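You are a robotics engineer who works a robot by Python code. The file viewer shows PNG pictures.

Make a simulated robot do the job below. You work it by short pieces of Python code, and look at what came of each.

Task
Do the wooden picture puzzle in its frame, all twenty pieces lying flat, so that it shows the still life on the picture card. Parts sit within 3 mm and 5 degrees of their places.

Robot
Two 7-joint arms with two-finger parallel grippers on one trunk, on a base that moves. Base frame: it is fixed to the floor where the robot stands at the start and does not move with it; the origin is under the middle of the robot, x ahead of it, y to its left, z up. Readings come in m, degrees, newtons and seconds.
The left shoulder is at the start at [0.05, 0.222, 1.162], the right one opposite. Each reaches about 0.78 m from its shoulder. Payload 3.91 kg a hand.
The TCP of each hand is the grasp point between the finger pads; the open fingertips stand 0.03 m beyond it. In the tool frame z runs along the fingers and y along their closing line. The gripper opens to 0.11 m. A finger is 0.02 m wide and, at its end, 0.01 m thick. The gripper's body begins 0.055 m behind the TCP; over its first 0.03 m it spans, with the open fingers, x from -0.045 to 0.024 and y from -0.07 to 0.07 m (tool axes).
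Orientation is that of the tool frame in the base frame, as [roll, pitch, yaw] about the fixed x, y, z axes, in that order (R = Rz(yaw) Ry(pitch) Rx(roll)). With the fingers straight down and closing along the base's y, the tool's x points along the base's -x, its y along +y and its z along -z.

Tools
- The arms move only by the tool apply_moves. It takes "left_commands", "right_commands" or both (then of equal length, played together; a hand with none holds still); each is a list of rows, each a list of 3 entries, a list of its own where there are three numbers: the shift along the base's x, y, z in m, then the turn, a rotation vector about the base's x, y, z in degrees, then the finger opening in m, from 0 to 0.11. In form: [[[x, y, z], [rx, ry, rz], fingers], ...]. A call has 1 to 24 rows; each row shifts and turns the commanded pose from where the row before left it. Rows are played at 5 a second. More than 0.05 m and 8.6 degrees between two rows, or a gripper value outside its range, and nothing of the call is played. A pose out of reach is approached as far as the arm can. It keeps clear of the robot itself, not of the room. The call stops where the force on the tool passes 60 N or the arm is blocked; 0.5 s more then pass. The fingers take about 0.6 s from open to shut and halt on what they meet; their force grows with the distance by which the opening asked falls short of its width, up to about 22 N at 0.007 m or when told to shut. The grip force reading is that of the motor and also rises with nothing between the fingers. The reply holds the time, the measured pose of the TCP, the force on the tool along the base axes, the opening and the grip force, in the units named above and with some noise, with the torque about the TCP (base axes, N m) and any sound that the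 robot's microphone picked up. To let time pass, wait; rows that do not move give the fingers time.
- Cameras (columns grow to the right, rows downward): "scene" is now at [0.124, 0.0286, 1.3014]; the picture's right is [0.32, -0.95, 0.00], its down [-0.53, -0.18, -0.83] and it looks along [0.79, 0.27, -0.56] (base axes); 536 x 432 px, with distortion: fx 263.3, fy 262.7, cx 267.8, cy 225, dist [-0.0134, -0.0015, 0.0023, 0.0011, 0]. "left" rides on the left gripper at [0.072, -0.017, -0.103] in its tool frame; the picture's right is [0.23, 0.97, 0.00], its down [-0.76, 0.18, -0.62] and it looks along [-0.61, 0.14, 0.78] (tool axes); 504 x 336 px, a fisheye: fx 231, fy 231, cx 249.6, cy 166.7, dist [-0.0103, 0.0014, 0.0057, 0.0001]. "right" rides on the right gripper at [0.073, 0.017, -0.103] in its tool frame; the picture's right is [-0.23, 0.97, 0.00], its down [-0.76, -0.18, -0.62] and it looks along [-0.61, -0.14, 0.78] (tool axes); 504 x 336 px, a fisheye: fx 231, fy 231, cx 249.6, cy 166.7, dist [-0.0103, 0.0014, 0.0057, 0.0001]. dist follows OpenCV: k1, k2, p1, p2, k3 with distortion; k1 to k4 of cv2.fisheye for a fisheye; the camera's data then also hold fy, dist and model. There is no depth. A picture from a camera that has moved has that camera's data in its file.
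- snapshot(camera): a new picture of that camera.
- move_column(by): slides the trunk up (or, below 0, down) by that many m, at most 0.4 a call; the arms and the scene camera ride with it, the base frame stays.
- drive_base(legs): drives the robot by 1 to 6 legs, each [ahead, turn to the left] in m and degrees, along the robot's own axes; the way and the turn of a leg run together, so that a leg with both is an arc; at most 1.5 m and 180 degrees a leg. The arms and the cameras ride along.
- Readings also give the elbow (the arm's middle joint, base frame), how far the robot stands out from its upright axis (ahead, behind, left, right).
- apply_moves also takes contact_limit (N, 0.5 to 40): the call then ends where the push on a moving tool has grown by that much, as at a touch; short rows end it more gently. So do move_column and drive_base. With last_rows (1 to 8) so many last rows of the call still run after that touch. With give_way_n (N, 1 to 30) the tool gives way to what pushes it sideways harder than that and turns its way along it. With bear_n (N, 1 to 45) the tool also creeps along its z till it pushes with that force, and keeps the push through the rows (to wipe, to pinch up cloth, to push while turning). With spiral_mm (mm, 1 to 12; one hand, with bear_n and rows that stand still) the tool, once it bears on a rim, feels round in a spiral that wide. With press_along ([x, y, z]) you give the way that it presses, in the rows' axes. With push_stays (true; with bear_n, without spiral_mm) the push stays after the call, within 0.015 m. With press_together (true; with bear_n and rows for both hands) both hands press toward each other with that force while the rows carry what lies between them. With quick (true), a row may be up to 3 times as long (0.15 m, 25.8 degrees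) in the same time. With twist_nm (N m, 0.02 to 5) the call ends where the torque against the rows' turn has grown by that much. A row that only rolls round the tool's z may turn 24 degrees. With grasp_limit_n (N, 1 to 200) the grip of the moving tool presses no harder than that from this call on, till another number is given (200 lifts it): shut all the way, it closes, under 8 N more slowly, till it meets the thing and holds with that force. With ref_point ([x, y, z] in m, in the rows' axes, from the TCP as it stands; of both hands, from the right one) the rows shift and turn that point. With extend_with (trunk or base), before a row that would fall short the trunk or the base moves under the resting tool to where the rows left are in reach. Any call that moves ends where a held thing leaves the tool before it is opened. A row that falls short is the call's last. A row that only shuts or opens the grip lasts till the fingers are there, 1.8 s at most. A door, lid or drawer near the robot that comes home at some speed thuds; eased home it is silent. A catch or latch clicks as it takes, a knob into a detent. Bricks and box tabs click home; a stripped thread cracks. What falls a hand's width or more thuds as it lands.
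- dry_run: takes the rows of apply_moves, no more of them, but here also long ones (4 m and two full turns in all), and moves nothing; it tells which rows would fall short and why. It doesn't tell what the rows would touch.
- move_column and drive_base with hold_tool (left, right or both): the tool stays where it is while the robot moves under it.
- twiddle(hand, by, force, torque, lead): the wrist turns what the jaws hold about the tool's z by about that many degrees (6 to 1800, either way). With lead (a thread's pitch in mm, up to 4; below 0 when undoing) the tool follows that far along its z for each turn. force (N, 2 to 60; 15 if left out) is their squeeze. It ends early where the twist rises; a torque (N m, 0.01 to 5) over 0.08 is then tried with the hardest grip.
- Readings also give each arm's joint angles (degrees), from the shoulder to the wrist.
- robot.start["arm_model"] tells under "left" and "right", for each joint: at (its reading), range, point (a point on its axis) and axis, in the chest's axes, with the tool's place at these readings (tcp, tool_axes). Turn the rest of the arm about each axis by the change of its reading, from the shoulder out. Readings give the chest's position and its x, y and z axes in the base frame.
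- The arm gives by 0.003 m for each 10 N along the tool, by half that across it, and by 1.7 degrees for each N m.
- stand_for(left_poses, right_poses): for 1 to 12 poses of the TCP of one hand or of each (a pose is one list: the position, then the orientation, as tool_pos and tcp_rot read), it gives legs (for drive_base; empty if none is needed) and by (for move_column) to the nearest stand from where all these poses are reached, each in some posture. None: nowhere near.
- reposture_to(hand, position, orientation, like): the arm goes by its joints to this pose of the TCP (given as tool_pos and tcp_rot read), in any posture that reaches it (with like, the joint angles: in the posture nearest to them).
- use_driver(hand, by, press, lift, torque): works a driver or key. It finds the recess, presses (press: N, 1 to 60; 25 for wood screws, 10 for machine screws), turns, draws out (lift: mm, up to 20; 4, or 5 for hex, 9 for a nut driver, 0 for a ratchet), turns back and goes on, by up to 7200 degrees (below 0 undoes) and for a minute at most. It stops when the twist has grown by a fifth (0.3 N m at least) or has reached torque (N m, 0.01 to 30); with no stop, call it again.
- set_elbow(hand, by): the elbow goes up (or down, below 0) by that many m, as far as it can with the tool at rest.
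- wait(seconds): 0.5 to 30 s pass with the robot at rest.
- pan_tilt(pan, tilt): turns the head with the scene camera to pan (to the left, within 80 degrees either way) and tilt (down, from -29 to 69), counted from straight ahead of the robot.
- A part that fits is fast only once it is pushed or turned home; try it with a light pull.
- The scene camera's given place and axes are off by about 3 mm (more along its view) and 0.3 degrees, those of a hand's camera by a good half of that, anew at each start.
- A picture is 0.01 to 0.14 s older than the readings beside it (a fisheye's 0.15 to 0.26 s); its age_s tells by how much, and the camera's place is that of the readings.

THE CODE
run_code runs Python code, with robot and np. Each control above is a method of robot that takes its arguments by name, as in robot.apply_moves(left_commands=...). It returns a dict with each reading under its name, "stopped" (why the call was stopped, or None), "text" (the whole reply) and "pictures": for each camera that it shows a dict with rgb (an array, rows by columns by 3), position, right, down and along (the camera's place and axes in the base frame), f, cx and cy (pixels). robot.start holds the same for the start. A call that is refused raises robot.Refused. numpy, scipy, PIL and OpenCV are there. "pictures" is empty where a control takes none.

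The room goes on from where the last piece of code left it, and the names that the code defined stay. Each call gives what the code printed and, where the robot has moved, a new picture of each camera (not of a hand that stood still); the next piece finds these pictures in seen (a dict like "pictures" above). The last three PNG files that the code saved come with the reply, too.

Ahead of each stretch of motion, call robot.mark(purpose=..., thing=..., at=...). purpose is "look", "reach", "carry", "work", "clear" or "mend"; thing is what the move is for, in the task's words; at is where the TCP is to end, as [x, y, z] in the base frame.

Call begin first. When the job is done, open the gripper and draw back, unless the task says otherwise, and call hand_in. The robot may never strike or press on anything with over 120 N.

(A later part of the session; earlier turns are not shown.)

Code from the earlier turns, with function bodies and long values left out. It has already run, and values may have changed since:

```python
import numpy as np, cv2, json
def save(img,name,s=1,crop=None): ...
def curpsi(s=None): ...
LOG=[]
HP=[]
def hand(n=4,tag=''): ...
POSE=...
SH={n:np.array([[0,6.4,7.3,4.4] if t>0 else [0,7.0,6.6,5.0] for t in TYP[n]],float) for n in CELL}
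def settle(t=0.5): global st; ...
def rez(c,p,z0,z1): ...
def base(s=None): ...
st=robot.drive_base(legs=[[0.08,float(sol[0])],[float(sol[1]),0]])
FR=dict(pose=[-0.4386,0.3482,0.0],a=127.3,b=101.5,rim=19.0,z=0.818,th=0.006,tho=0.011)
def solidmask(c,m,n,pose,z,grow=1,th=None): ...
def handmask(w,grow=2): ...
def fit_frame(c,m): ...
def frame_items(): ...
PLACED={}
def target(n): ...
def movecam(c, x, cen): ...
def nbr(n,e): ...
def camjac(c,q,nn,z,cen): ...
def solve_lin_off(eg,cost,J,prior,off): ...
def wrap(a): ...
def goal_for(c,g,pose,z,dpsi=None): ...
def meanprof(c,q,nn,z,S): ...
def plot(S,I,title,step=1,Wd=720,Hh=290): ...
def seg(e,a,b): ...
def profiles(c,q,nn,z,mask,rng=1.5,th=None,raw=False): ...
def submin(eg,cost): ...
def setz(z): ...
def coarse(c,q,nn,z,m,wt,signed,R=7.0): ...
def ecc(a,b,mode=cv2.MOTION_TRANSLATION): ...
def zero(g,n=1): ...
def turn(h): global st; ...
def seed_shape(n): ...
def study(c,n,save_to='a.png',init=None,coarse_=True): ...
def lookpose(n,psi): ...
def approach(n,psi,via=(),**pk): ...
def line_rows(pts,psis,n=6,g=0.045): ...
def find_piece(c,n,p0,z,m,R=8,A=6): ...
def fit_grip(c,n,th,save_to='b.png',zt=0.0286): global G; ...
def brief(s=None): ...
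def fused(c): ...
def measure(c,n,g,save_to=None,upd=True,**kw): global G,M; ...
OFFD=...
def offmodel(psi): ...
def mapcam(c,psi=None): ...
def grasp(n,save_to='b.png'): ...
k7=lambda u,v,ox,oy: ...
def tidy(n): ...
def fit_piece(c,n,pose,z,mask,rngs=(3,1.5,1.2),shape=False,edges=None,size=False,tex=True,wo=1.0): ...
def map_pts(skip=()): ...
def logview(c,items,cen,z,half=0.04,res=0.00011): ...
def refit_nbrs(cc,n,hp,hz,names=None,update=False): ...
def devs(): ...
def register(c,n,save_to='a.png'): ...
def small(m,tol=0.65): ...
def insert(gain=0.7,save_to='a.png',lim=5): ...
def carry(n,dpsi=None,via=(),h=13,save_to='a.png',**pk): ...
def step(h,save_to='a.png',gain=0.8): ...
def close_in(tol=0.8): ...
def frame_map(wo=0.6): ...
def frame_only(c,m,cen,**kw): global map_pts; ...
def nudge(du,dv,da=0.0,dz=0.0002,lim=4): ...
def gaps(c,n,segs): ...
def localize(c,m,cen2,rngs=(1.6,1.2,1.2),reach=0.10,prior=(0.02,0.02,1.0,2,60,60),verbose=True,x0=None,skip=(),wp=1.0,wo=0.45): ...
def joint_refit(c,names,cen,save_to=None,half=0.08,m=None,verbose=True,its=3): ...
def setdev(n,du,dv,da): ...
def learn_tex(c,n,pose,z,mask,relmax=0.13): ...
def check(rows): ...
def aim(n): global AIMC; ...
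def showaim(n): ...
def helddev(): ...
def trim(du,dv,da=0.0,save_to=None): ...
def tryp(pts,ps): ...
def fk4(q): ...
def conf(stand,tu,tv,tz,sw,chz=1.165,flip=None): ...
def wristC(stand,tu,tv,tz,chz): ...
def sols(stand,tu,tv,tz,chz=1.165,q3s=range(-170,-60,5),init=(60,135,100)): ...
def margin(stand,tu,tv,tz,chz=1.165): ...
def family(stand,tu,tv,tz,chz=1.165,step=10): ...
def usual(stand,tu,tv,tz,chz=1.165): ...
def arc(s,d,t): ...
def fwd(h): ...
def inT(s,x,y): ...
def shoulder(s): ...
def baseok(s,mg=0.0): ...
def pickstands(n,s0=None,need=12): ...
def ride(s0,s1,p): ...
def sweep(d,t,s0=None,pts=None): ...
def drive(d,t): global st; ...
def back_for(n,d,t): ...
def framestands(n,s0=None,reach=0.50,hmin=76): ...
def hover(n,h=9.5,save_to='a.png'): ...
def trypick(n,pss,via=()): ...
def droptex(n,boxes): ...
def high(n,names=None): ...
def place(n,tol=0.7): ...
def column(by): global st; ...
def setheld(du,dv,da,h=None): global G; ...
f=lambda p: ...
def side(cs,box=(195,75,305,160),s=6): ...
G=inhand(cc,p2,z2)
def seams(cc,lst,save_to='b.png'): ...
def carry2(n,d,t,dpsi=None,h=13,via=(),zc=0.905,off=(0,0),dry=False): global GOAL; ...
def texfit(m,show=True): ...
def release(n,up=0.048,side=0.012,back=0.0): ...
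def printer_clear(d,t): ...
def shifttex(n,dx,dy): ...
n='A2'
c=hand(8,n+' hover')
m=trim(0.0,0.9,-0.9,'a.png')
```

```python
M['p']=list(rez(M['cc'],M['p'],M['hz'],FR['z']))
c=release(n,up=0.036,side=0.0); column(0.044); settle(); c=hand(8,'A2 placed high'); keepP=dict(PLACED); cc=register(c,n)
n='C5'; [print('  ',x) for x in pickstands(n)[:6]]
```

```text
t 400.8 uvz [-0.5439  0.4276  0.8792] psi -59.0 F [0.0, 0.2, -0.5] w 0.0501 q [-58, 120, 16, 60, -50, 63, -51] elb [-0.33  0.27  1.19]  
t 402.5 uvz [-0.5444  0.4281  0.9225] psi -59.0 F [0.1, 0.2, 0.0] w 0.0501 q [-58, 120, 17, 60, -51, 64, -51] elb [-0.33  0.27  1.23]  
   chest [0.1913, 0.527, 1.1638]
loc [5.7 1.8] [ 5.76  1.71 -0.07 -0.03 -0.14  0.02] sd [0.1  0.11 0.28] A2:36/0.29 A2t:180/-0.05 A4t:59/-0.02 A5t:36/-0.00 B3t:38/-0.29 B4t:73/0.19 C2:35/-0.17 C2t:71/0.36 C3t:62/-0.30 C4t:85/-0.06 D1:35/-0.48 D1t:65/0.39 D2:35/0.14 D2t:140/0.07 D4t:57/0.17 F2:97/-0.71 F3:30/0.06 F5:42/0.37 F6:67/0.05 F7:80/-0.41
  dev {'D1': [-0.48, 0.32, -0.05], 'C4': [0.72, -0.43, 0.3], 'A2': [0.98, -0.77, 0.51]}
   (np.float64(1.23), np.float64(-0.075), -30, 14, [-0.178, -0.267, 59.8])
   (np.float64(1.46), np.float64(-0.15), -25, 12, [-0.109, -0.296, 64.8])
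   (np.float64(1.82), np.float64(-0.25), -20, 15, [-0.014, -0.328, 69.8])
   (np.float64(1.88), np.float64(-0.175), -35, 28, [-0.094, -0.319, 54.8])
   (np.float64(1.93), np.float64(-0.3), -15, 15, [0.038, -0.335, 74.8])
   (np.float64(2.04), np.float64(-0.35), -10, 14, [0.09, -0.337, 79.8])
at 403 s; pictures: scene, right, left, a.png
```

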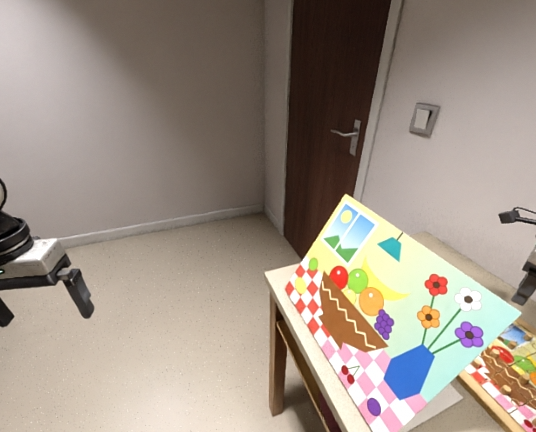

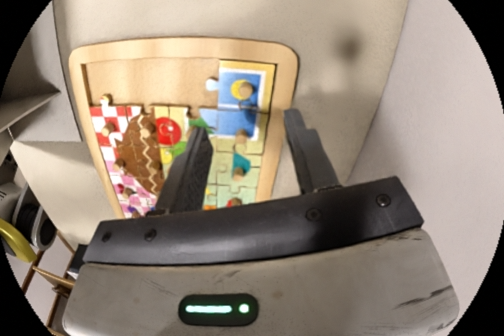

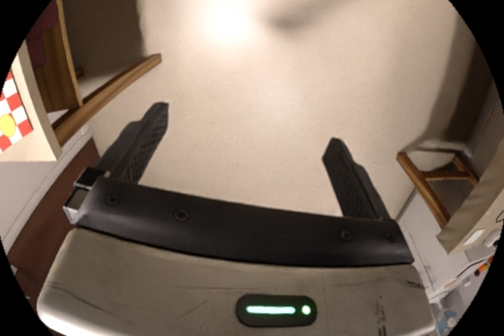

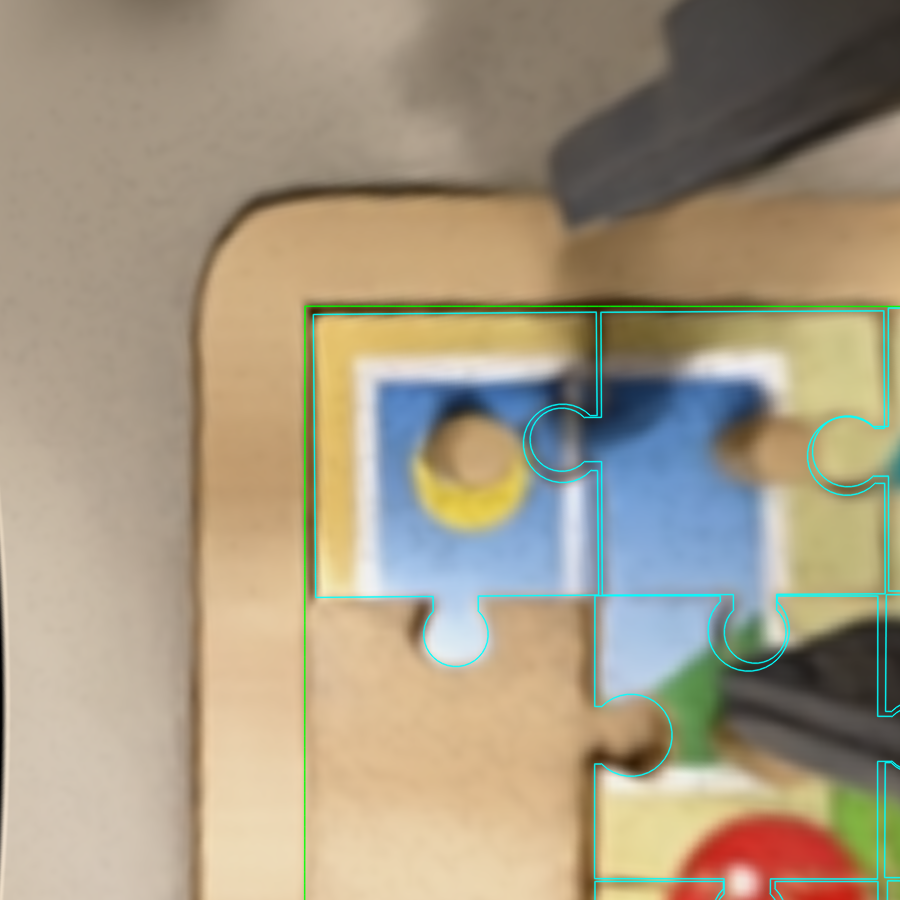

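```python
setdev('A2',0.4,-0.3,0.45); setdev('C4',0.55,-0.05,-0.15)
d,t=-0.14,-32
print(printer_clear(d,t),usual(arc(base(),d,t),*POSE[n][:2],0.885)); sweep(d,t)
assert printer_clear(d,t)[0]>0.08
back_for(n,d,t)
via=[(0.15,0.3,0.91)]
trypick(n,(-70,),via)
c=approach(n,-70,via=via); p,z=study(c,n,'b.png')
[print(x) for x in framestands(n,reach=0.49)[:6]]
```

```text
(np.float64(0.2511696927920036), array([-0.0262,  0.4211])) 26
   [-0.21  -0.243 81.8  ] True {'hand': [-0.42, 0.45], 'elb': [-0.23, 0.27], 'left': [-0.73, -0.36]}
   [-0.179 -0.258 73.8  ] True {'hand': [-0.28, 0.46], 'elb': [-0.12, 0.26], 'left': [-0.71, -0.3]}
   [-0.149 -0.276 65.8  ] True {'hand': [-0.15, 0.45], 'elb': [-0.02, 0.22], 'left': [-0.68, -0.25]}
   [-0.122 -0.299 57.8  ] True {'hand': [-0.03, 0.42], 'elb': [0.07, 0.18], 'left': [-0.64, -0.2]}
t 405.3 uvz [-0.0369  0.421   0.9228] psi -90.2 F [-0.2, 0.7, 0.7] w 0.0501 q [-58, 120, 17, 60, -51, 64, -51] elb [0.07 0.18 1.23]  
   base [-0.1249 -0.2992 58.6   ] wanted [-0.1222 -0.2988 57.8   ] None
-70 14 every row is in reach
t 409.2 uvz [0.4273 0.1412 0.8826] psi -70.1 F [-0.5, -0.5, -0.2] w 0.0461 q [57, 128, -124, 68, -37, 50, -138] elb [ 0.27 -0.03  1.24]  
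  study C5 [  0.409    0.1364 -90.7947] z 0.8165 n 283 mad 0.11 [-0.03, 0.05, 0.0, 0.05] tex 151 {0: [0.5, 5.4, 7.4], 1: [0.2, 7.1, 5.8], 3: [-2.0, 6.2, 7.4]}
     mate 0 D1 [0.3 7.3 6.5]
     mate 1 A2 [0.3 5.7 6.8]
(1.47, 0.145, 26.0, 0.487, [-0.249, -0.226, 84.6], [-0.23, 0.0])
(1.5, 0.14, 28.0, 0.488, [-0.245, -0.231, 86.6], [-0.234, -0.004])
(1.53, 0.135, 30.0, 0.488, [-0.242, -0.236, 88.6], [-0.239, -0.008])
(1.56, 0.13, 32.0, 0.489, [-0.239, -0.24, 90.6], [-0.243, -0.013])
(1.6, 0.125, 34.0, 0.49, [-0.235, -0.244, 92.6], [-0.248, -0.017])
(1.65, 0.125, 36.0, 0.487, [-0.236, -0.246, 94.6], [-0.256, -0.02])
at 410 s; pictures: scene, right, left, b.png
```

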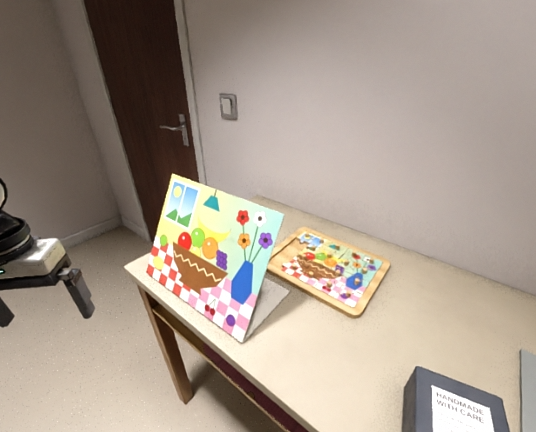

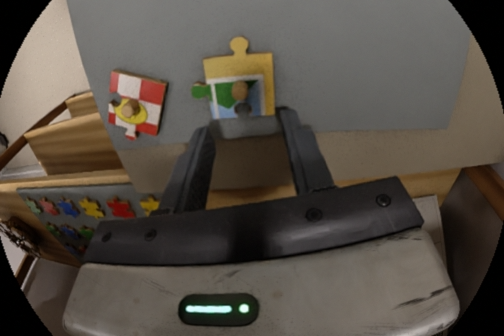

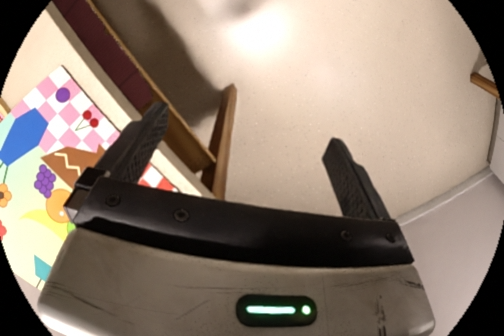

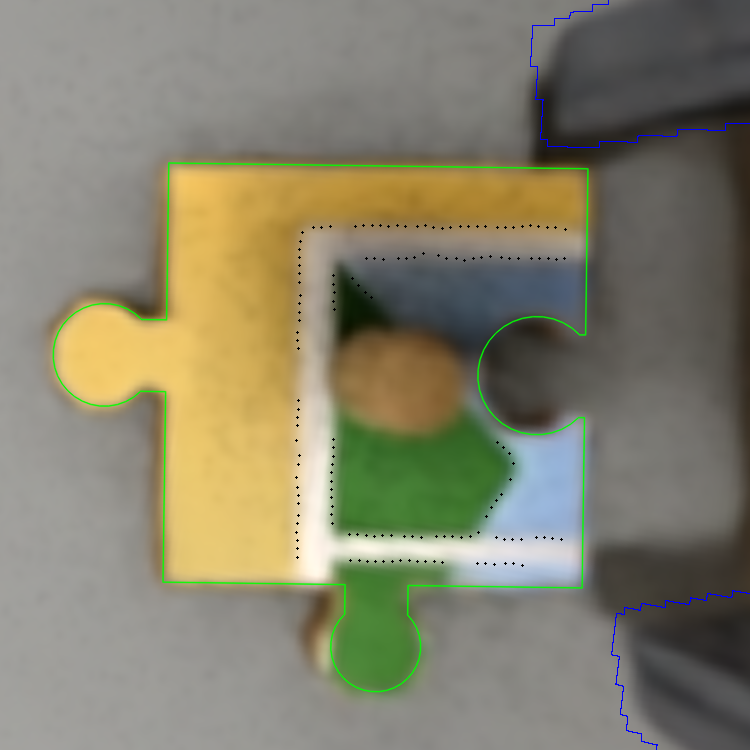

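```python
SH[n][0,:3]=[0.0,6.0,7.0]; tidy(n)
pg=grasp(n)
carry2(n,0.13,31,via=[(0.12,0.32,0.905)],off=(0.01,0.045))
m=high(n,['A2','D1','C4','C2']); texfit(m)
```

```text
t 412.7 uvz [0.4107 0.1404 0.8443] psi -70.0 F [-0.5, -0.3, -0.2] w 0.0296 q [60, 125, -129, 71, -38, 44, -136] elb [ 0.27 -0.02  1.23] stopped in row 9 (right hand): the force on the tool changed by as much as  
  grasp touched True dz -2.4
t 414.1 uvz [0.4102 0.1393 0.8474] psi -70.0 F [0.5, 0.7, 2.8] w 0.0108 q [60, 125, -128, 71, -38, 44, -136] elb [ 0.27 -0.02  1.23]  
  G [ 3.2  -2.19 29.2 ] theta -90.93 half 25.15 n 208 30 mad 0.13 [0.02, None, -0.03, -0.03]
  to [-0.039  0.42 ] psi 20.9 15 every row is in reach
  printer clearance of hand axis 0.250 max v 0.455 end stand [-0.238 -0.239 89.6  ] shoulder [-0.239 -0.011]
t 417.6 uvz [-0.0389  0.4229  0.9063] psi -10.1 F [0.4, -0.7, -0.1] w 0.0108 q [47, 65, -35, 58, -112, 94, -127] elb [0.09 0.17 1.08]  
  elbow ends at [-0.291  0.273] 1.0841
t 419.7 uvz [-0.5317  0.4306  0.906 ] psi 20.4 F [-0.4, -0.5, 0.2] w 0.0108 q [48, 65, -36, 58, -112, 94, -127] elb [-0.29  0.28  1.08]  
   base [-0.2446 -0.234  88.9   ] wanted [-0.2381 -0.2391 89.6   ] None
loc [2.1 0.5] [ 2.39  1.21 -1.06 -0.37 -0.01 -0.01] sd [0.04 0.07 0.17] A1t:60/-0.06 A2:36/0.21 A2t:50/-0.03 B1t:49/-0.02 B2t:103/0.11 B4t:63/-0.04 B5t:40/0.15 C1t:94/0.03 C3t:90/0.07 C4t:42/-0.07 D1:35/0.03 D1t:93/0.23 D3t:49/0.04 D4t:60/0.14 F2:30/-0.10 F4:38/-0.26 F5:55/-0.29 F6:33/-0.16
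  shift [-0.13  0.25 -0.24] half 25.34 n 208 30 | ERR [15.62 54.4  -1.31] height 60.15
  shift [-0.06  0.12 -0.13] half 25.33 n 208 30 | ERR [15.6  54.46 -1.37] height 60.15
     nbr A2 moved [ 0.14 -0.19 -0.67] dev [ 0.54 -0.49 -0.22] n 196 48 [0.14, 0.52, -0.07, 0.06]
     nbr D1 moved [ 0.25  0.24 -0.18] dev [-0.23  0.56 -0.23] n 378 93 [-0.28, -0.05, 0.22, 0.01]
     nbr C4 moved [-0.21  0.49  0.31] dev [0.34 0.44 0.16] n 194 43 [-0.05, None, None, -0.04]
     nbr C2 moved [-0.15  0.26  0.53] dev [-0.57  1.11  0.53] n 82 5 [0.01, -0.03, None, None]
aim [ 0.02 -0.05  0.  ] clearance 0.32
  tex [15.72 54.41 -1.45] 31 0.12 | sized [15.54 54.61 -1.64] 25.38 | mixed [15.72 54.33 -1.29] [-0.01, None, 0.04, 0.18]
at 420 s; pictures: scene, right, left, b.png, a.png
```

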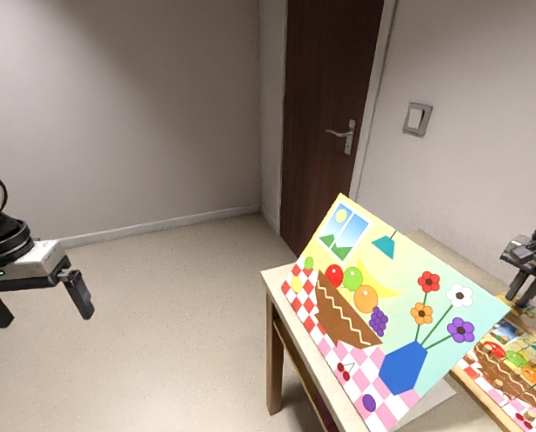

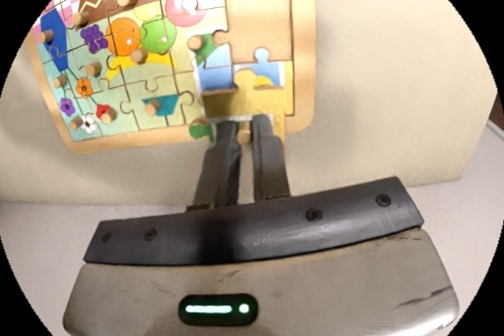

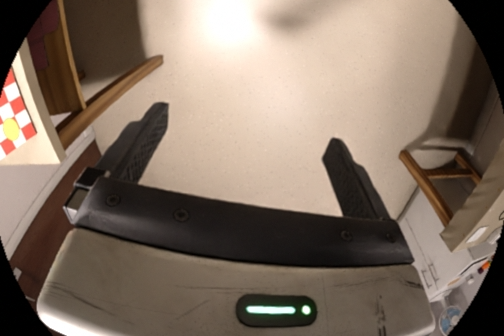

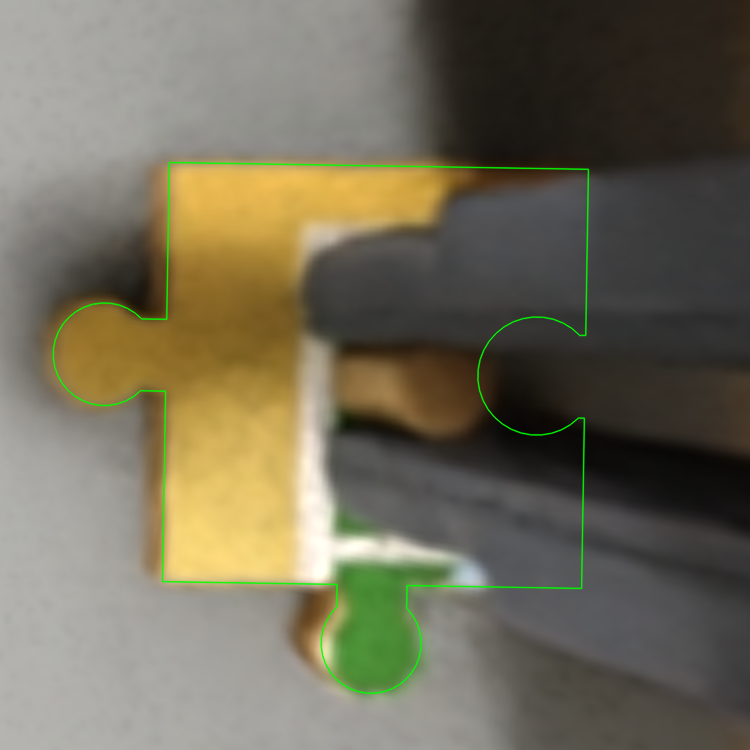

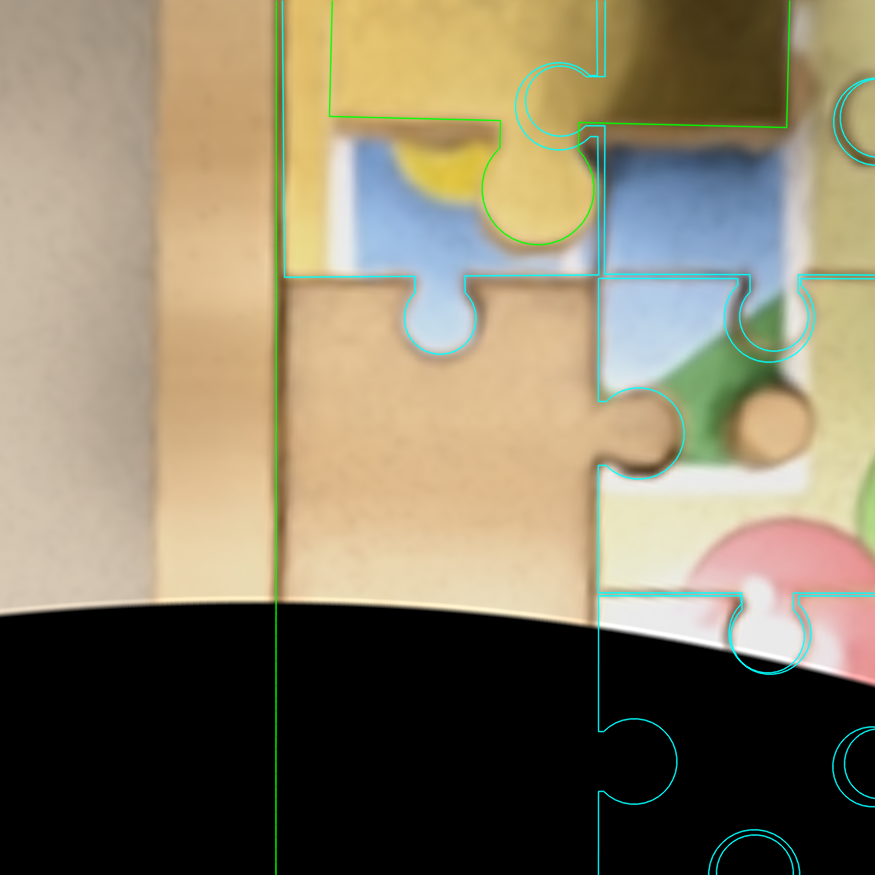

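```python
setdev('A2',0.47,-0.4,0.1); setdev('D1',-0.35,0.45,-0.15); setdev('C4',0.45,0.2,0.0); showaim(n)
m=hover(n,h=8.8); print('  dev',helddev()); refit_nbrs(m['cc'],n,m['p'],m['hz'],['D1','C2']); texfit(m)
save(logview(m['cc'],frame_items()[:1]+[(a,b,FR['z'],(0,255,255)) for a,b in PLACED.items()]+[(n,m['p'],m['hz'])],np.array(target(n)[:2])+[0.008,-0.005],FR['z'],half=0.05,res=0.00012),'b.png')
```

```text
aim [ 0.03 -0.03  0.05] clearance 0.32
t 422.1 uvz [-0.5477  0.3744  0.8549] psi 21.7 F [-0.7, 0.2, 0.9] w 0.0108 q [39, 64, -37, 69, -110, 87, -117] elb [-0.28  0.27  1.06]  
  reading-goal [-0.4 -1.8  0.3]
loc [1.6 0.7] [ 1.74  1.13 -0.14 -0.26  0.07  0.01] sd [0.05 0.08 0.13] A1t:60/0.12 A4t:16/-0.20 B1t:37/0.01 B2t:90/0.01 B4t:107/0.04 B5t:43/0.04 C1t:95/-0.13 C2:35/0.33 C2t:93/0.01 C3t:126/-0.00 C4t:37/0.01 D1t:92/0.25 D2t:48/-0.57 D3t:46/0.01 D4t:61/0.08 F2:35/-0.26 F4:12/-0.25 F5:20/-0.78 F6:50/0.11
  shift [ 0.   -0.05  0.31] half 25.15 n 209 31 | ERR [-1.71 -0.98  0.34] height 9.84
  dev [-1.68 -1.01  0.39]
     nbr D1 moved [ 0.48 -0.01 -0.12] dev [ 0.13  0.44 -0.27] n 293 92 [-0.12, -0.19, None, -0.69]
     nbr C2 moved [-0.1  -0.07  0.39] dev [-0.52  0.78  0.39] n 388 93 [-0.01, -0.13, 0.3, 0.44]
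  tex [-1.7  -0.93  0.33] 30 0.13 | sized [-1.84 -0.86  0.38] 25.34 | mixed [-1.67 -1.03  0.55] [0.13, None, -0.15, 0.09]
at 423 s; pictures: scene, right, a.png, b.png
```

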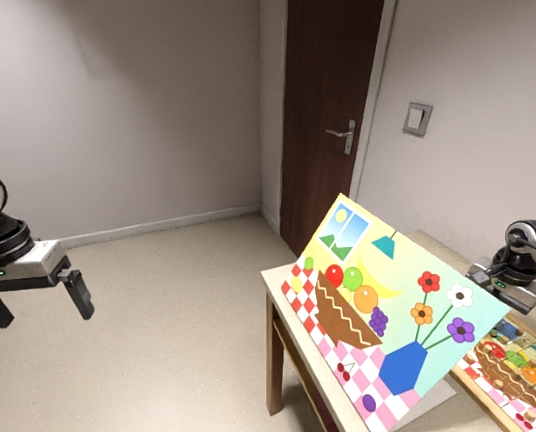

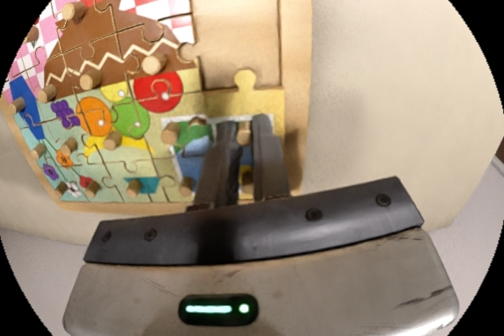

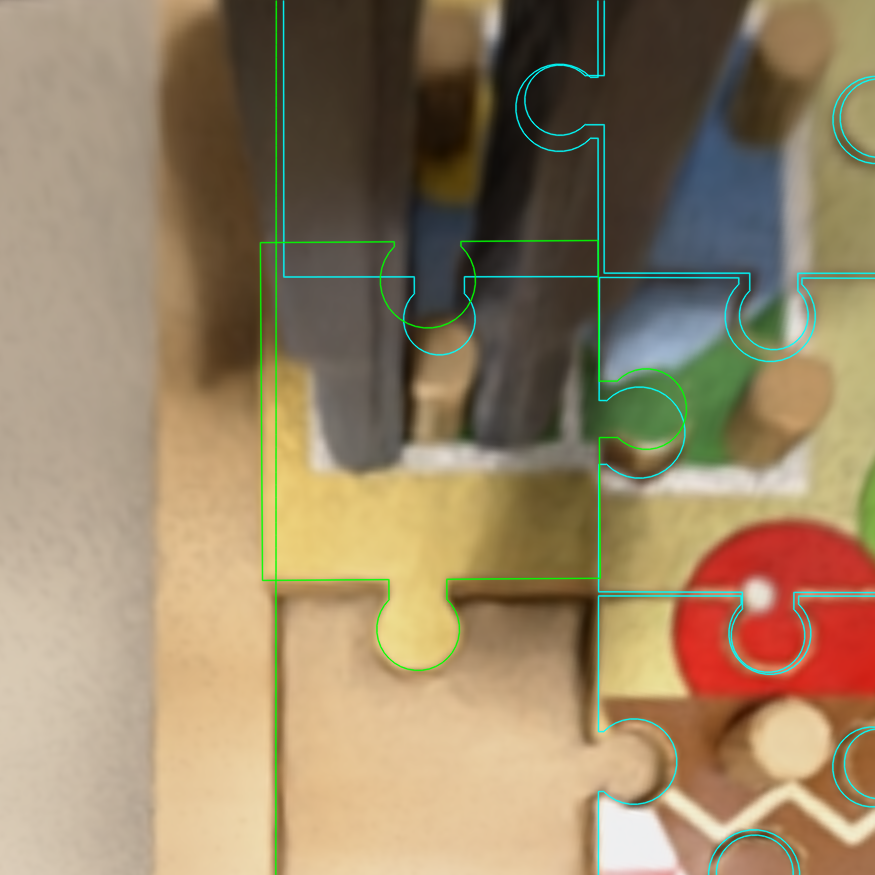

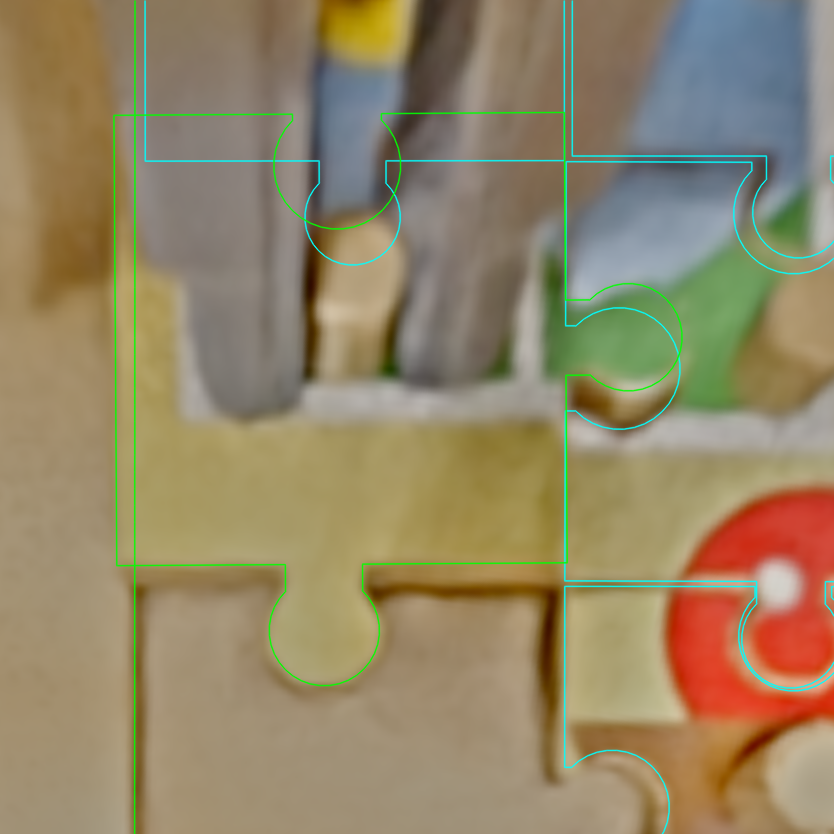

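```python
setdev('D1',-0.2,0.45,-0.2); setdev('C2',-0.48,0.85,0.3); m=measure(HP[-1],n,G,None,verbose=False)
m=step(7.8,gain=0.8); print(helddev())
if not small(m,0.9): m=step(min(7.8,m['h'])); print(helddev())
if small(m,0.9): m=insert(0.75); print('  dev',helddev()); refit_nbrs(m['cc'],n,m['p'],m['hz'],['D1','C2'])
```

```text
shift [0. 0. 0.] half 25.15 n 208 30 | ERR [-1.76 -0.99  0.33] height 9.77
t 423.3 uvz [-0.5467  0.3768  0.8524] psi 21.7 F [0.3, -0.2, -0.2] w 0.0108 q [38, 64, -37, 69, -110, 87, -117] elb [-0.28  0.27  1.07]  
loc [2.7 0.8] [ 2.43  0.86  0.92 -0.18  0.09  0.03] sd [0.05 0.08 0.14] A1t:55/0.06 A4t:16/-0.17 B1t:37/0.05 B2t:92/-0.06 B4t:106/0.02 B5t:44/-0.04 C1t:96/-0.13 C2:35/0.25 C2t:89/0.00 C3t:129/0.02 C4t:38/0.08 D1t:93/0.15 D2t:40/-0.61 D3t:45/-0.02 D4t:58/0.14 F2:35/-0.14 F4:12/-0.21 F5:18/-0.80 F6:49/-0.02
  shift [ 0.01 -0.04  0.16] half 25.15 n 209 31 | ERR [-0.17  0.5   0.36] height 8.34
  asked [ 1.42  0.81 -1.97] got [ 1.59  1.49 -1.43]
[-0.08  0.46  0.43]
t 425.2 uvz [-0.5469  0.3767  0.8514] psi 21.1 F [0.6, 0.1, -0.2] w 0.0107 q [38, 64, -37, 69, -110, 86, -117] elb [-0.28  0.27  1.06] stopped in row 4 (right hand): the force on the tool changed by as much as  
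  sank 1.0 of 8.3
loc [2.2 1.6] [ 2.1   1.82  0.43 -0.22  0.05 -0.01] sd [0.05 0.08 0.13] A1t:56/0.06 A4t:16/-0.21 B1t:37/-0.03 B2t:94/-0.09 B4t:104/0.01 B5t:46/-0.09 C1t:95/-0.34 C2:35/0.29 C2t:92/-0.01 C3t:123/0.01 C4t:37/-0.06 D1t:95/0.23 D2t:45/-0.62 D3t:47/-0.04 D4t:61/0.05 F2:35/-0.19 F4:10/-0.35 F5:13/-1.02 F6:48/0.07
  shift [ 0.   -0.02 -0.65] half 25.21 n 208 30 | ERR [ 0.16 -0.03 -0.5 ] height 6.52
  F [1.1, 0.3, 0.1] blocked True
  dev [ 0.26 -0.07 -0.43]
     nbr D1 moved [ 0.3  -0.15  0.19] dev [ 0.1   0.3  -0.01] n 291 94 [0.05, -0.34, None, -0.72]
     nbr C2 moved [-0.06 -0.09 -0.16] dev [-0.54  0.76  0.14] n 390 95 [-0.05, -0.05, 0.21, 0.37]
at 426 s; pictures: scene, right, a.png
```

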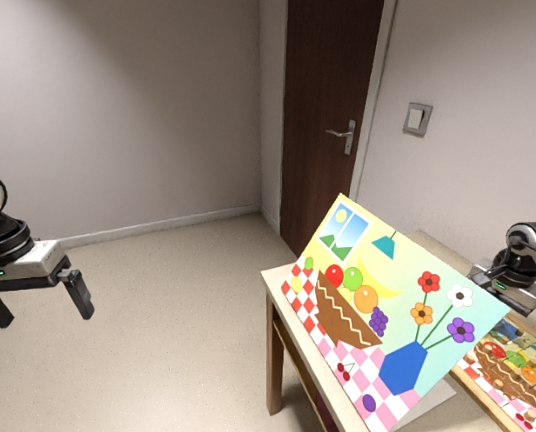

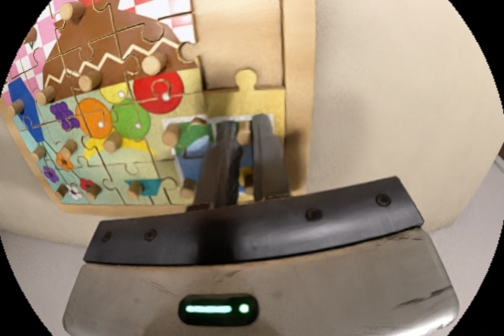

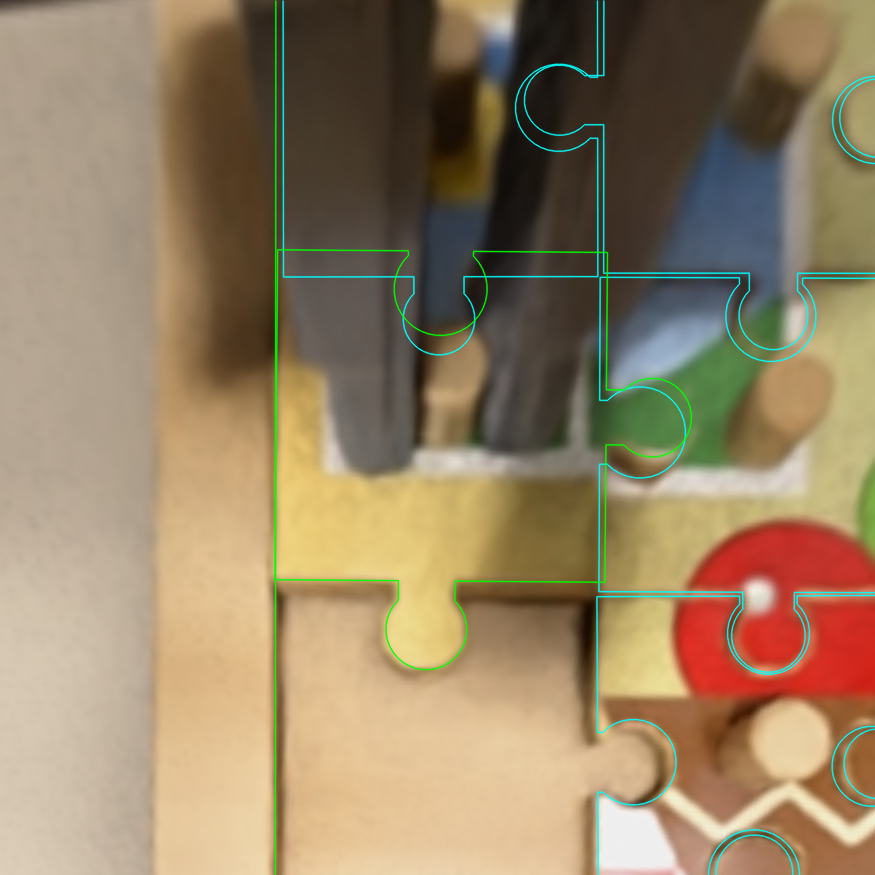

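```python
cc=m['cc']; t=np.array(target(n)[:2])
items=[(a,b,FR['z'],(0,255,255)) for a,b in PLACED.items()]+[(n,m['p'],m['hz']-0.0062,(255,0,255))]
im1=logview(cc,items,t+[0.03,-0.003],FR['z'],half=0.018,res=0.00005); im2=logview(cc,[],t+[0.03,-0.003],FR['z'],half=0.018,res=0.00005)
save(np.hstack([im1,im2]),'a.png')
im1=logview(cc,frame_items()[:1]+items,t+[-0.002,-0.022],FR['z'],half=0.034,res=0.00009); im2=logview(cc,[],t+[-0.002,-0.022],FR['z'],half=0.034,res=0.00009)
save(np.hstack([im1,im2]),'b.png'); print(texfit(m)); print([ (l['right_ft_force'],l['right_ft_torque'],l['stopped']) for l in LOG[-1:]]); print(st['right_ft_torque'],st['right_mean force'])
```

```text
tex [ 0.26  0.   -0.97] 29 0.12 | sized [ 0.12  0.13 -1.16] 25.34 | mixed [ 0.26 -0.1  -0.78] [0.13, None, -0.01, 0.53]
([-0.5417479808706702, 0.37458806968390446, -1.0018429005320972], [-0.5418877210513346, 0.37471452422683216, -1.1902790633350633], [-0.541754002328777, 0.3744826949502409, -0.8027833588721188])
[([0.6, 0.1, -0.2], [-0.02, -0.05, 0.02], "stopped in row 4 (right hand): the force on the tool changed by as much as was asked; the commanded pose now lies on the row's line, as far along as the tool got")]
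[-0.02, 0.03, -0.04] [-0.08, 0.37, -0.02]
at 426 s; pictures: a.png, b.png
```

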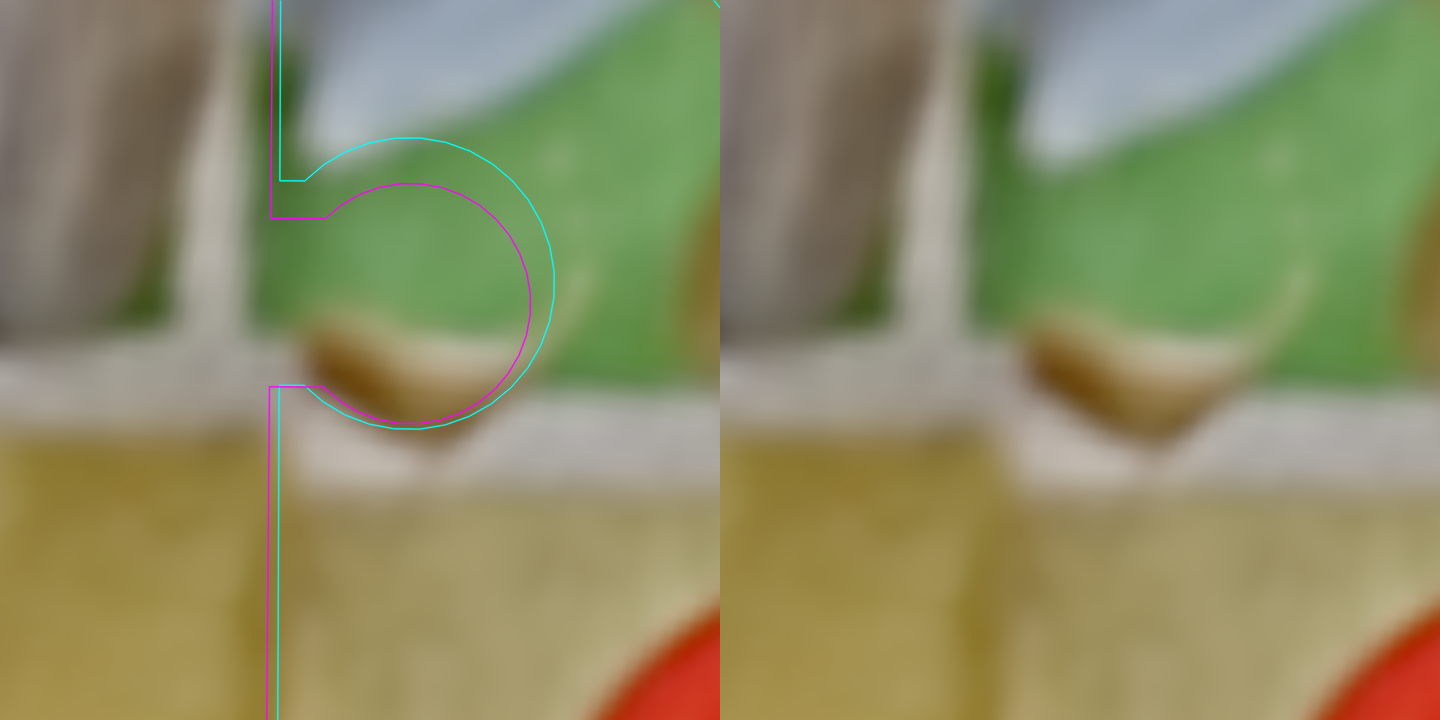

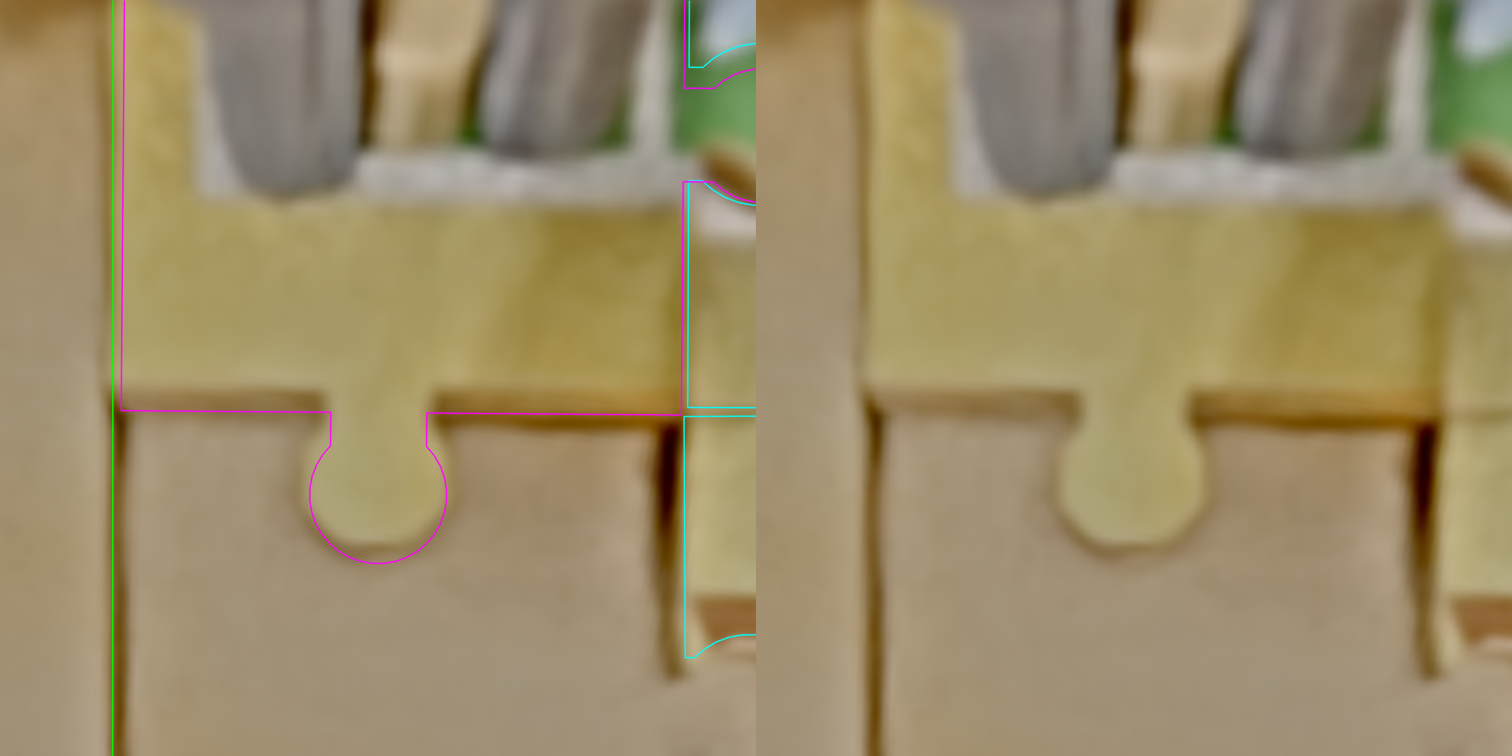

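```python
setheld(0.3,-0.12,-0.85); showaim(n)
m=insert(1.0); print('  dev',helddev()); refit_nbrs(m['cc'],n,m['p'],m['hz'],['D1','C2']); texfit(m)
```

```text
aim [ 0.1  -0.04  0.07] clearance 0.37
t 427.7 uvz [-0.5448  0.3768  0.8443] psi 22.1 F [0.9, 1.1, 4.5] w 0.0107 q [38, 64, -37, 68, -110, 86, -118] elb [-0.28  0.27  1.06]  
  sank 6.7 of 6.5
loc [1.5 0.5] [ 1.43  0.86 -0.08 -0.29  0.12 -0.05] sd [0.05 0.08 0.13] A1t:47/0.18 A4t:9/-0.21 B1t:38/-0.09 B2t:88/0.01 B4t:108/-0.04 B5t:43/0.08 C1t:95/0.02 C2:34/0.25 C2t:92/0.03 C3t:127/0.03 C4t:36/-0.19 D1t:92/0.36 D2t:37/-0.76 D3t:46/-0.09 D4t:60/0.09 F2:33/-0.25 F5:15/-0.80 F6:46/0.22
  shift [-0.12  0.1   0.06] half 25.3 n 207 30 | ERR [0.63 0.58 0.13] height -0.46
  F [0.5, -0.3, 3.9] blocked False
  dev [0.72 0.54 0.2 ]
     nbr D1 moved [ 0.84  0.02 -0.38] dev [ 0.64  0.47 -0.58] n 290 93 [0.54, -0.2, None, -0.8]
     nbr C2 moved [ 0.03 -0.21 -0.53] dev [-0.45  0.64 -0.23] n 391 95 [-0.08, 0.03, 0.2, 0.31]
  tex [0.72 0.54 0.2 ] 30 0.11 | sized [ 0.6   0.71 -0.01] 25.31 | mixed [0.63 0.52 0.18] [0.38, None, 0.06, 0.15]
at 428 s; pictures: scene, right, a.png
```

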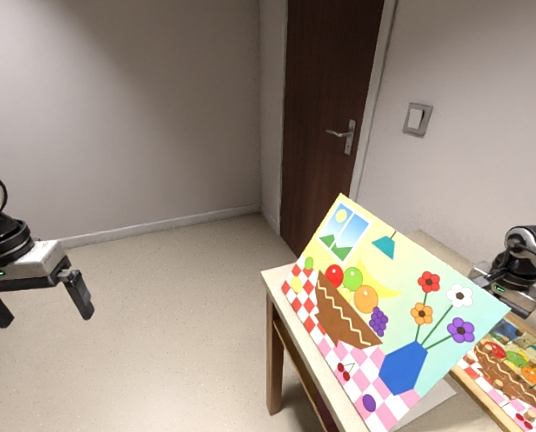

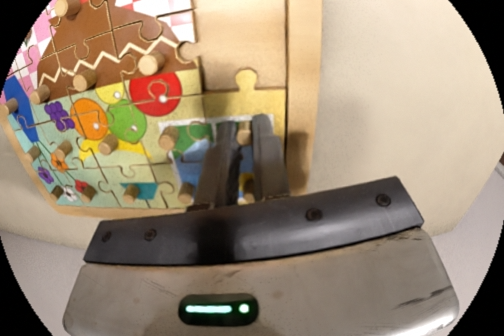

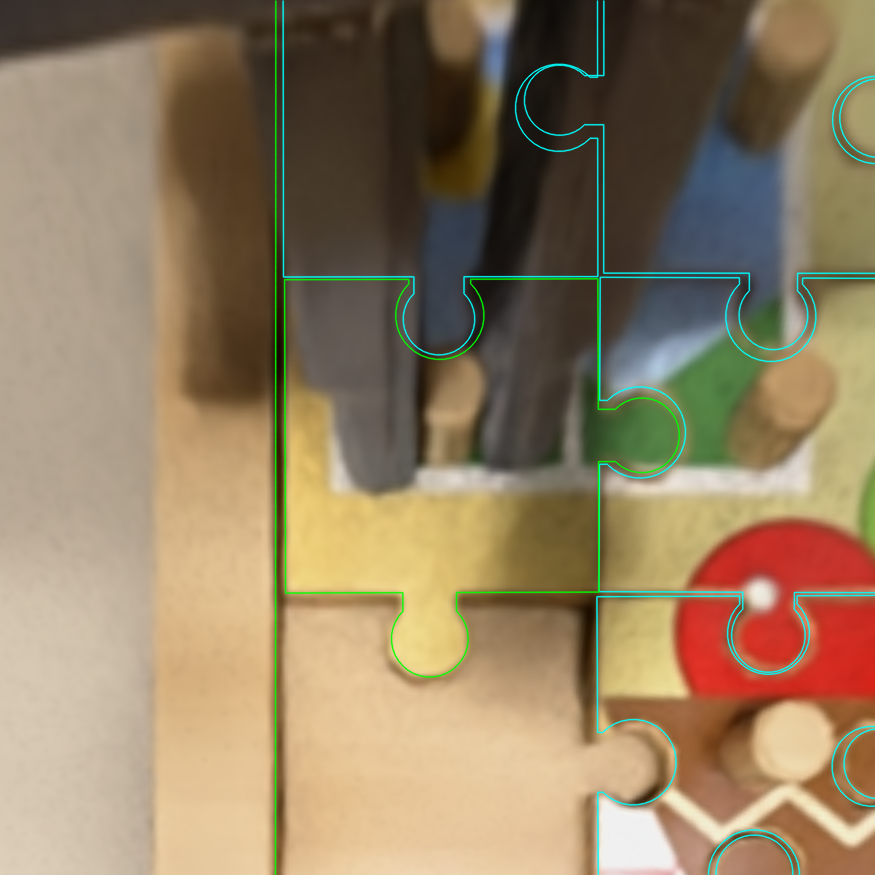

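```python
refit_nbrs(m['cc'],n,m['p'],m['hz'],['D1'],update=True)
m=trim(-0.8,-0.15,0.0,None)
c=release(n); keepP=dict(PLACED); cc=register(c,n)
n='A3'; [print('  ',x) for x in pickstands(n,need=10)[:6]]
```

```text
nbr D1 moved [ 0.84  0.02 -0.38] dev [ 0.64  0.47 -0.58] n 290 93 [0.54, -0.2, None, -0.8]
t 428.6 uvz [-0.5449  0.3768  0.8442] psi 22.0 F [0.9, -3.3, 5.5] w 0.0107 q [38, 64, -37, 68, -110, 86, -118] elb [-0.28  0.27  1.06]  
loc [1.5 0.5] [ 1.49  0.8   0.03 -0.28  0.15 -0.02] sd [0.05 0.08 0.13] A1t:47/0.12 A4t:9/-0.18 B1t:37/-0.07 B2t:88/0.04 B4t:107/-0.00 B5t:42/0.06 C1t:95/0.06 C2:34/0.18 C2t:92/0.07 C3t:127/0.03 C4t:36/-0.14 D1t:92/0.04 D2t:37/-0.70 D3t:46/-0.07 D4t:60/0.15 F2:33/-0.18 F5:15/-0.92 F6:46/0.13
  shift [-0.01  0.07  0.06] half 25.31 n 207 30 | ERR [0.28 0.56 0.03] height -0.45
  dev [0.73 0.57 0.22]
t 431.0 uvz [-0.5352  0.3759  0.8893] psi 22.2 F [-0.5, -0.7, -0.1] w 0.0496 q [39, 69, -36, 74, -107, 91, -116] elb [-0.26  0.28  1.08]  
loc [2.4 0.7] [ 2.46  0.58 -0.03 -0.1   0.08 -0.05] sd [0.07 0.14 0.21] A1t:96/-0.07 A2t:144/0.05 A4t:43/-0.05 B1t:40/0.09 B2t:100/-0.05 B3t:28/-0.08 B4t:116/0.12 B5t:43/-0.06 C1t:96/-0.20 C2:35/0.29 C2t:92/0.08 C3t:128/0.06 C4t:48/-0.01 C5:35/0.19 C5t:128/0.04 D1t:91/0.05 D2t:24/-0.35 D3t:48/0.03 D4t:16/-0.18 F2:33/-0.06 F4:49/-0.34 F5:63/-0.09 F6:32/-0.17
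  dev {'C2': [0.04, 0.47, -0.17], 'D1': [0.6, 0.29, 0.34], 'C4': [0.62, -0.72, -0.01], 'A2': [0.49, 0.09, 0.12], 'C5': [1.06, 0.09, -0.2]}
   (np.float64(0.41), np.float64(-0.025), -10, 10, [-0.221, -0.242, 78.9])
   (np.float64(0.43), np.float64(-0.0), -15, 13, [-0.245, -0.234, 73.9])
   (np.float64(0.57), np.float64(-0.0), -20, 18, [-0.245, -0.234, 68.9])
   (np.float64(0.77), np.float64(-0.125), -5, 11, [-0.125, -0.268, 83.9])
   (np.float64(0.84), np.float64(-0.025), -25, 34, [-0.223, -0.245, 63.9])
   (np.float64(0.88), np.float64(-0.175), 0, 11, [-0.074, -0.274, 88.9])
at 432 s; pictures: scene, right, a.png
```

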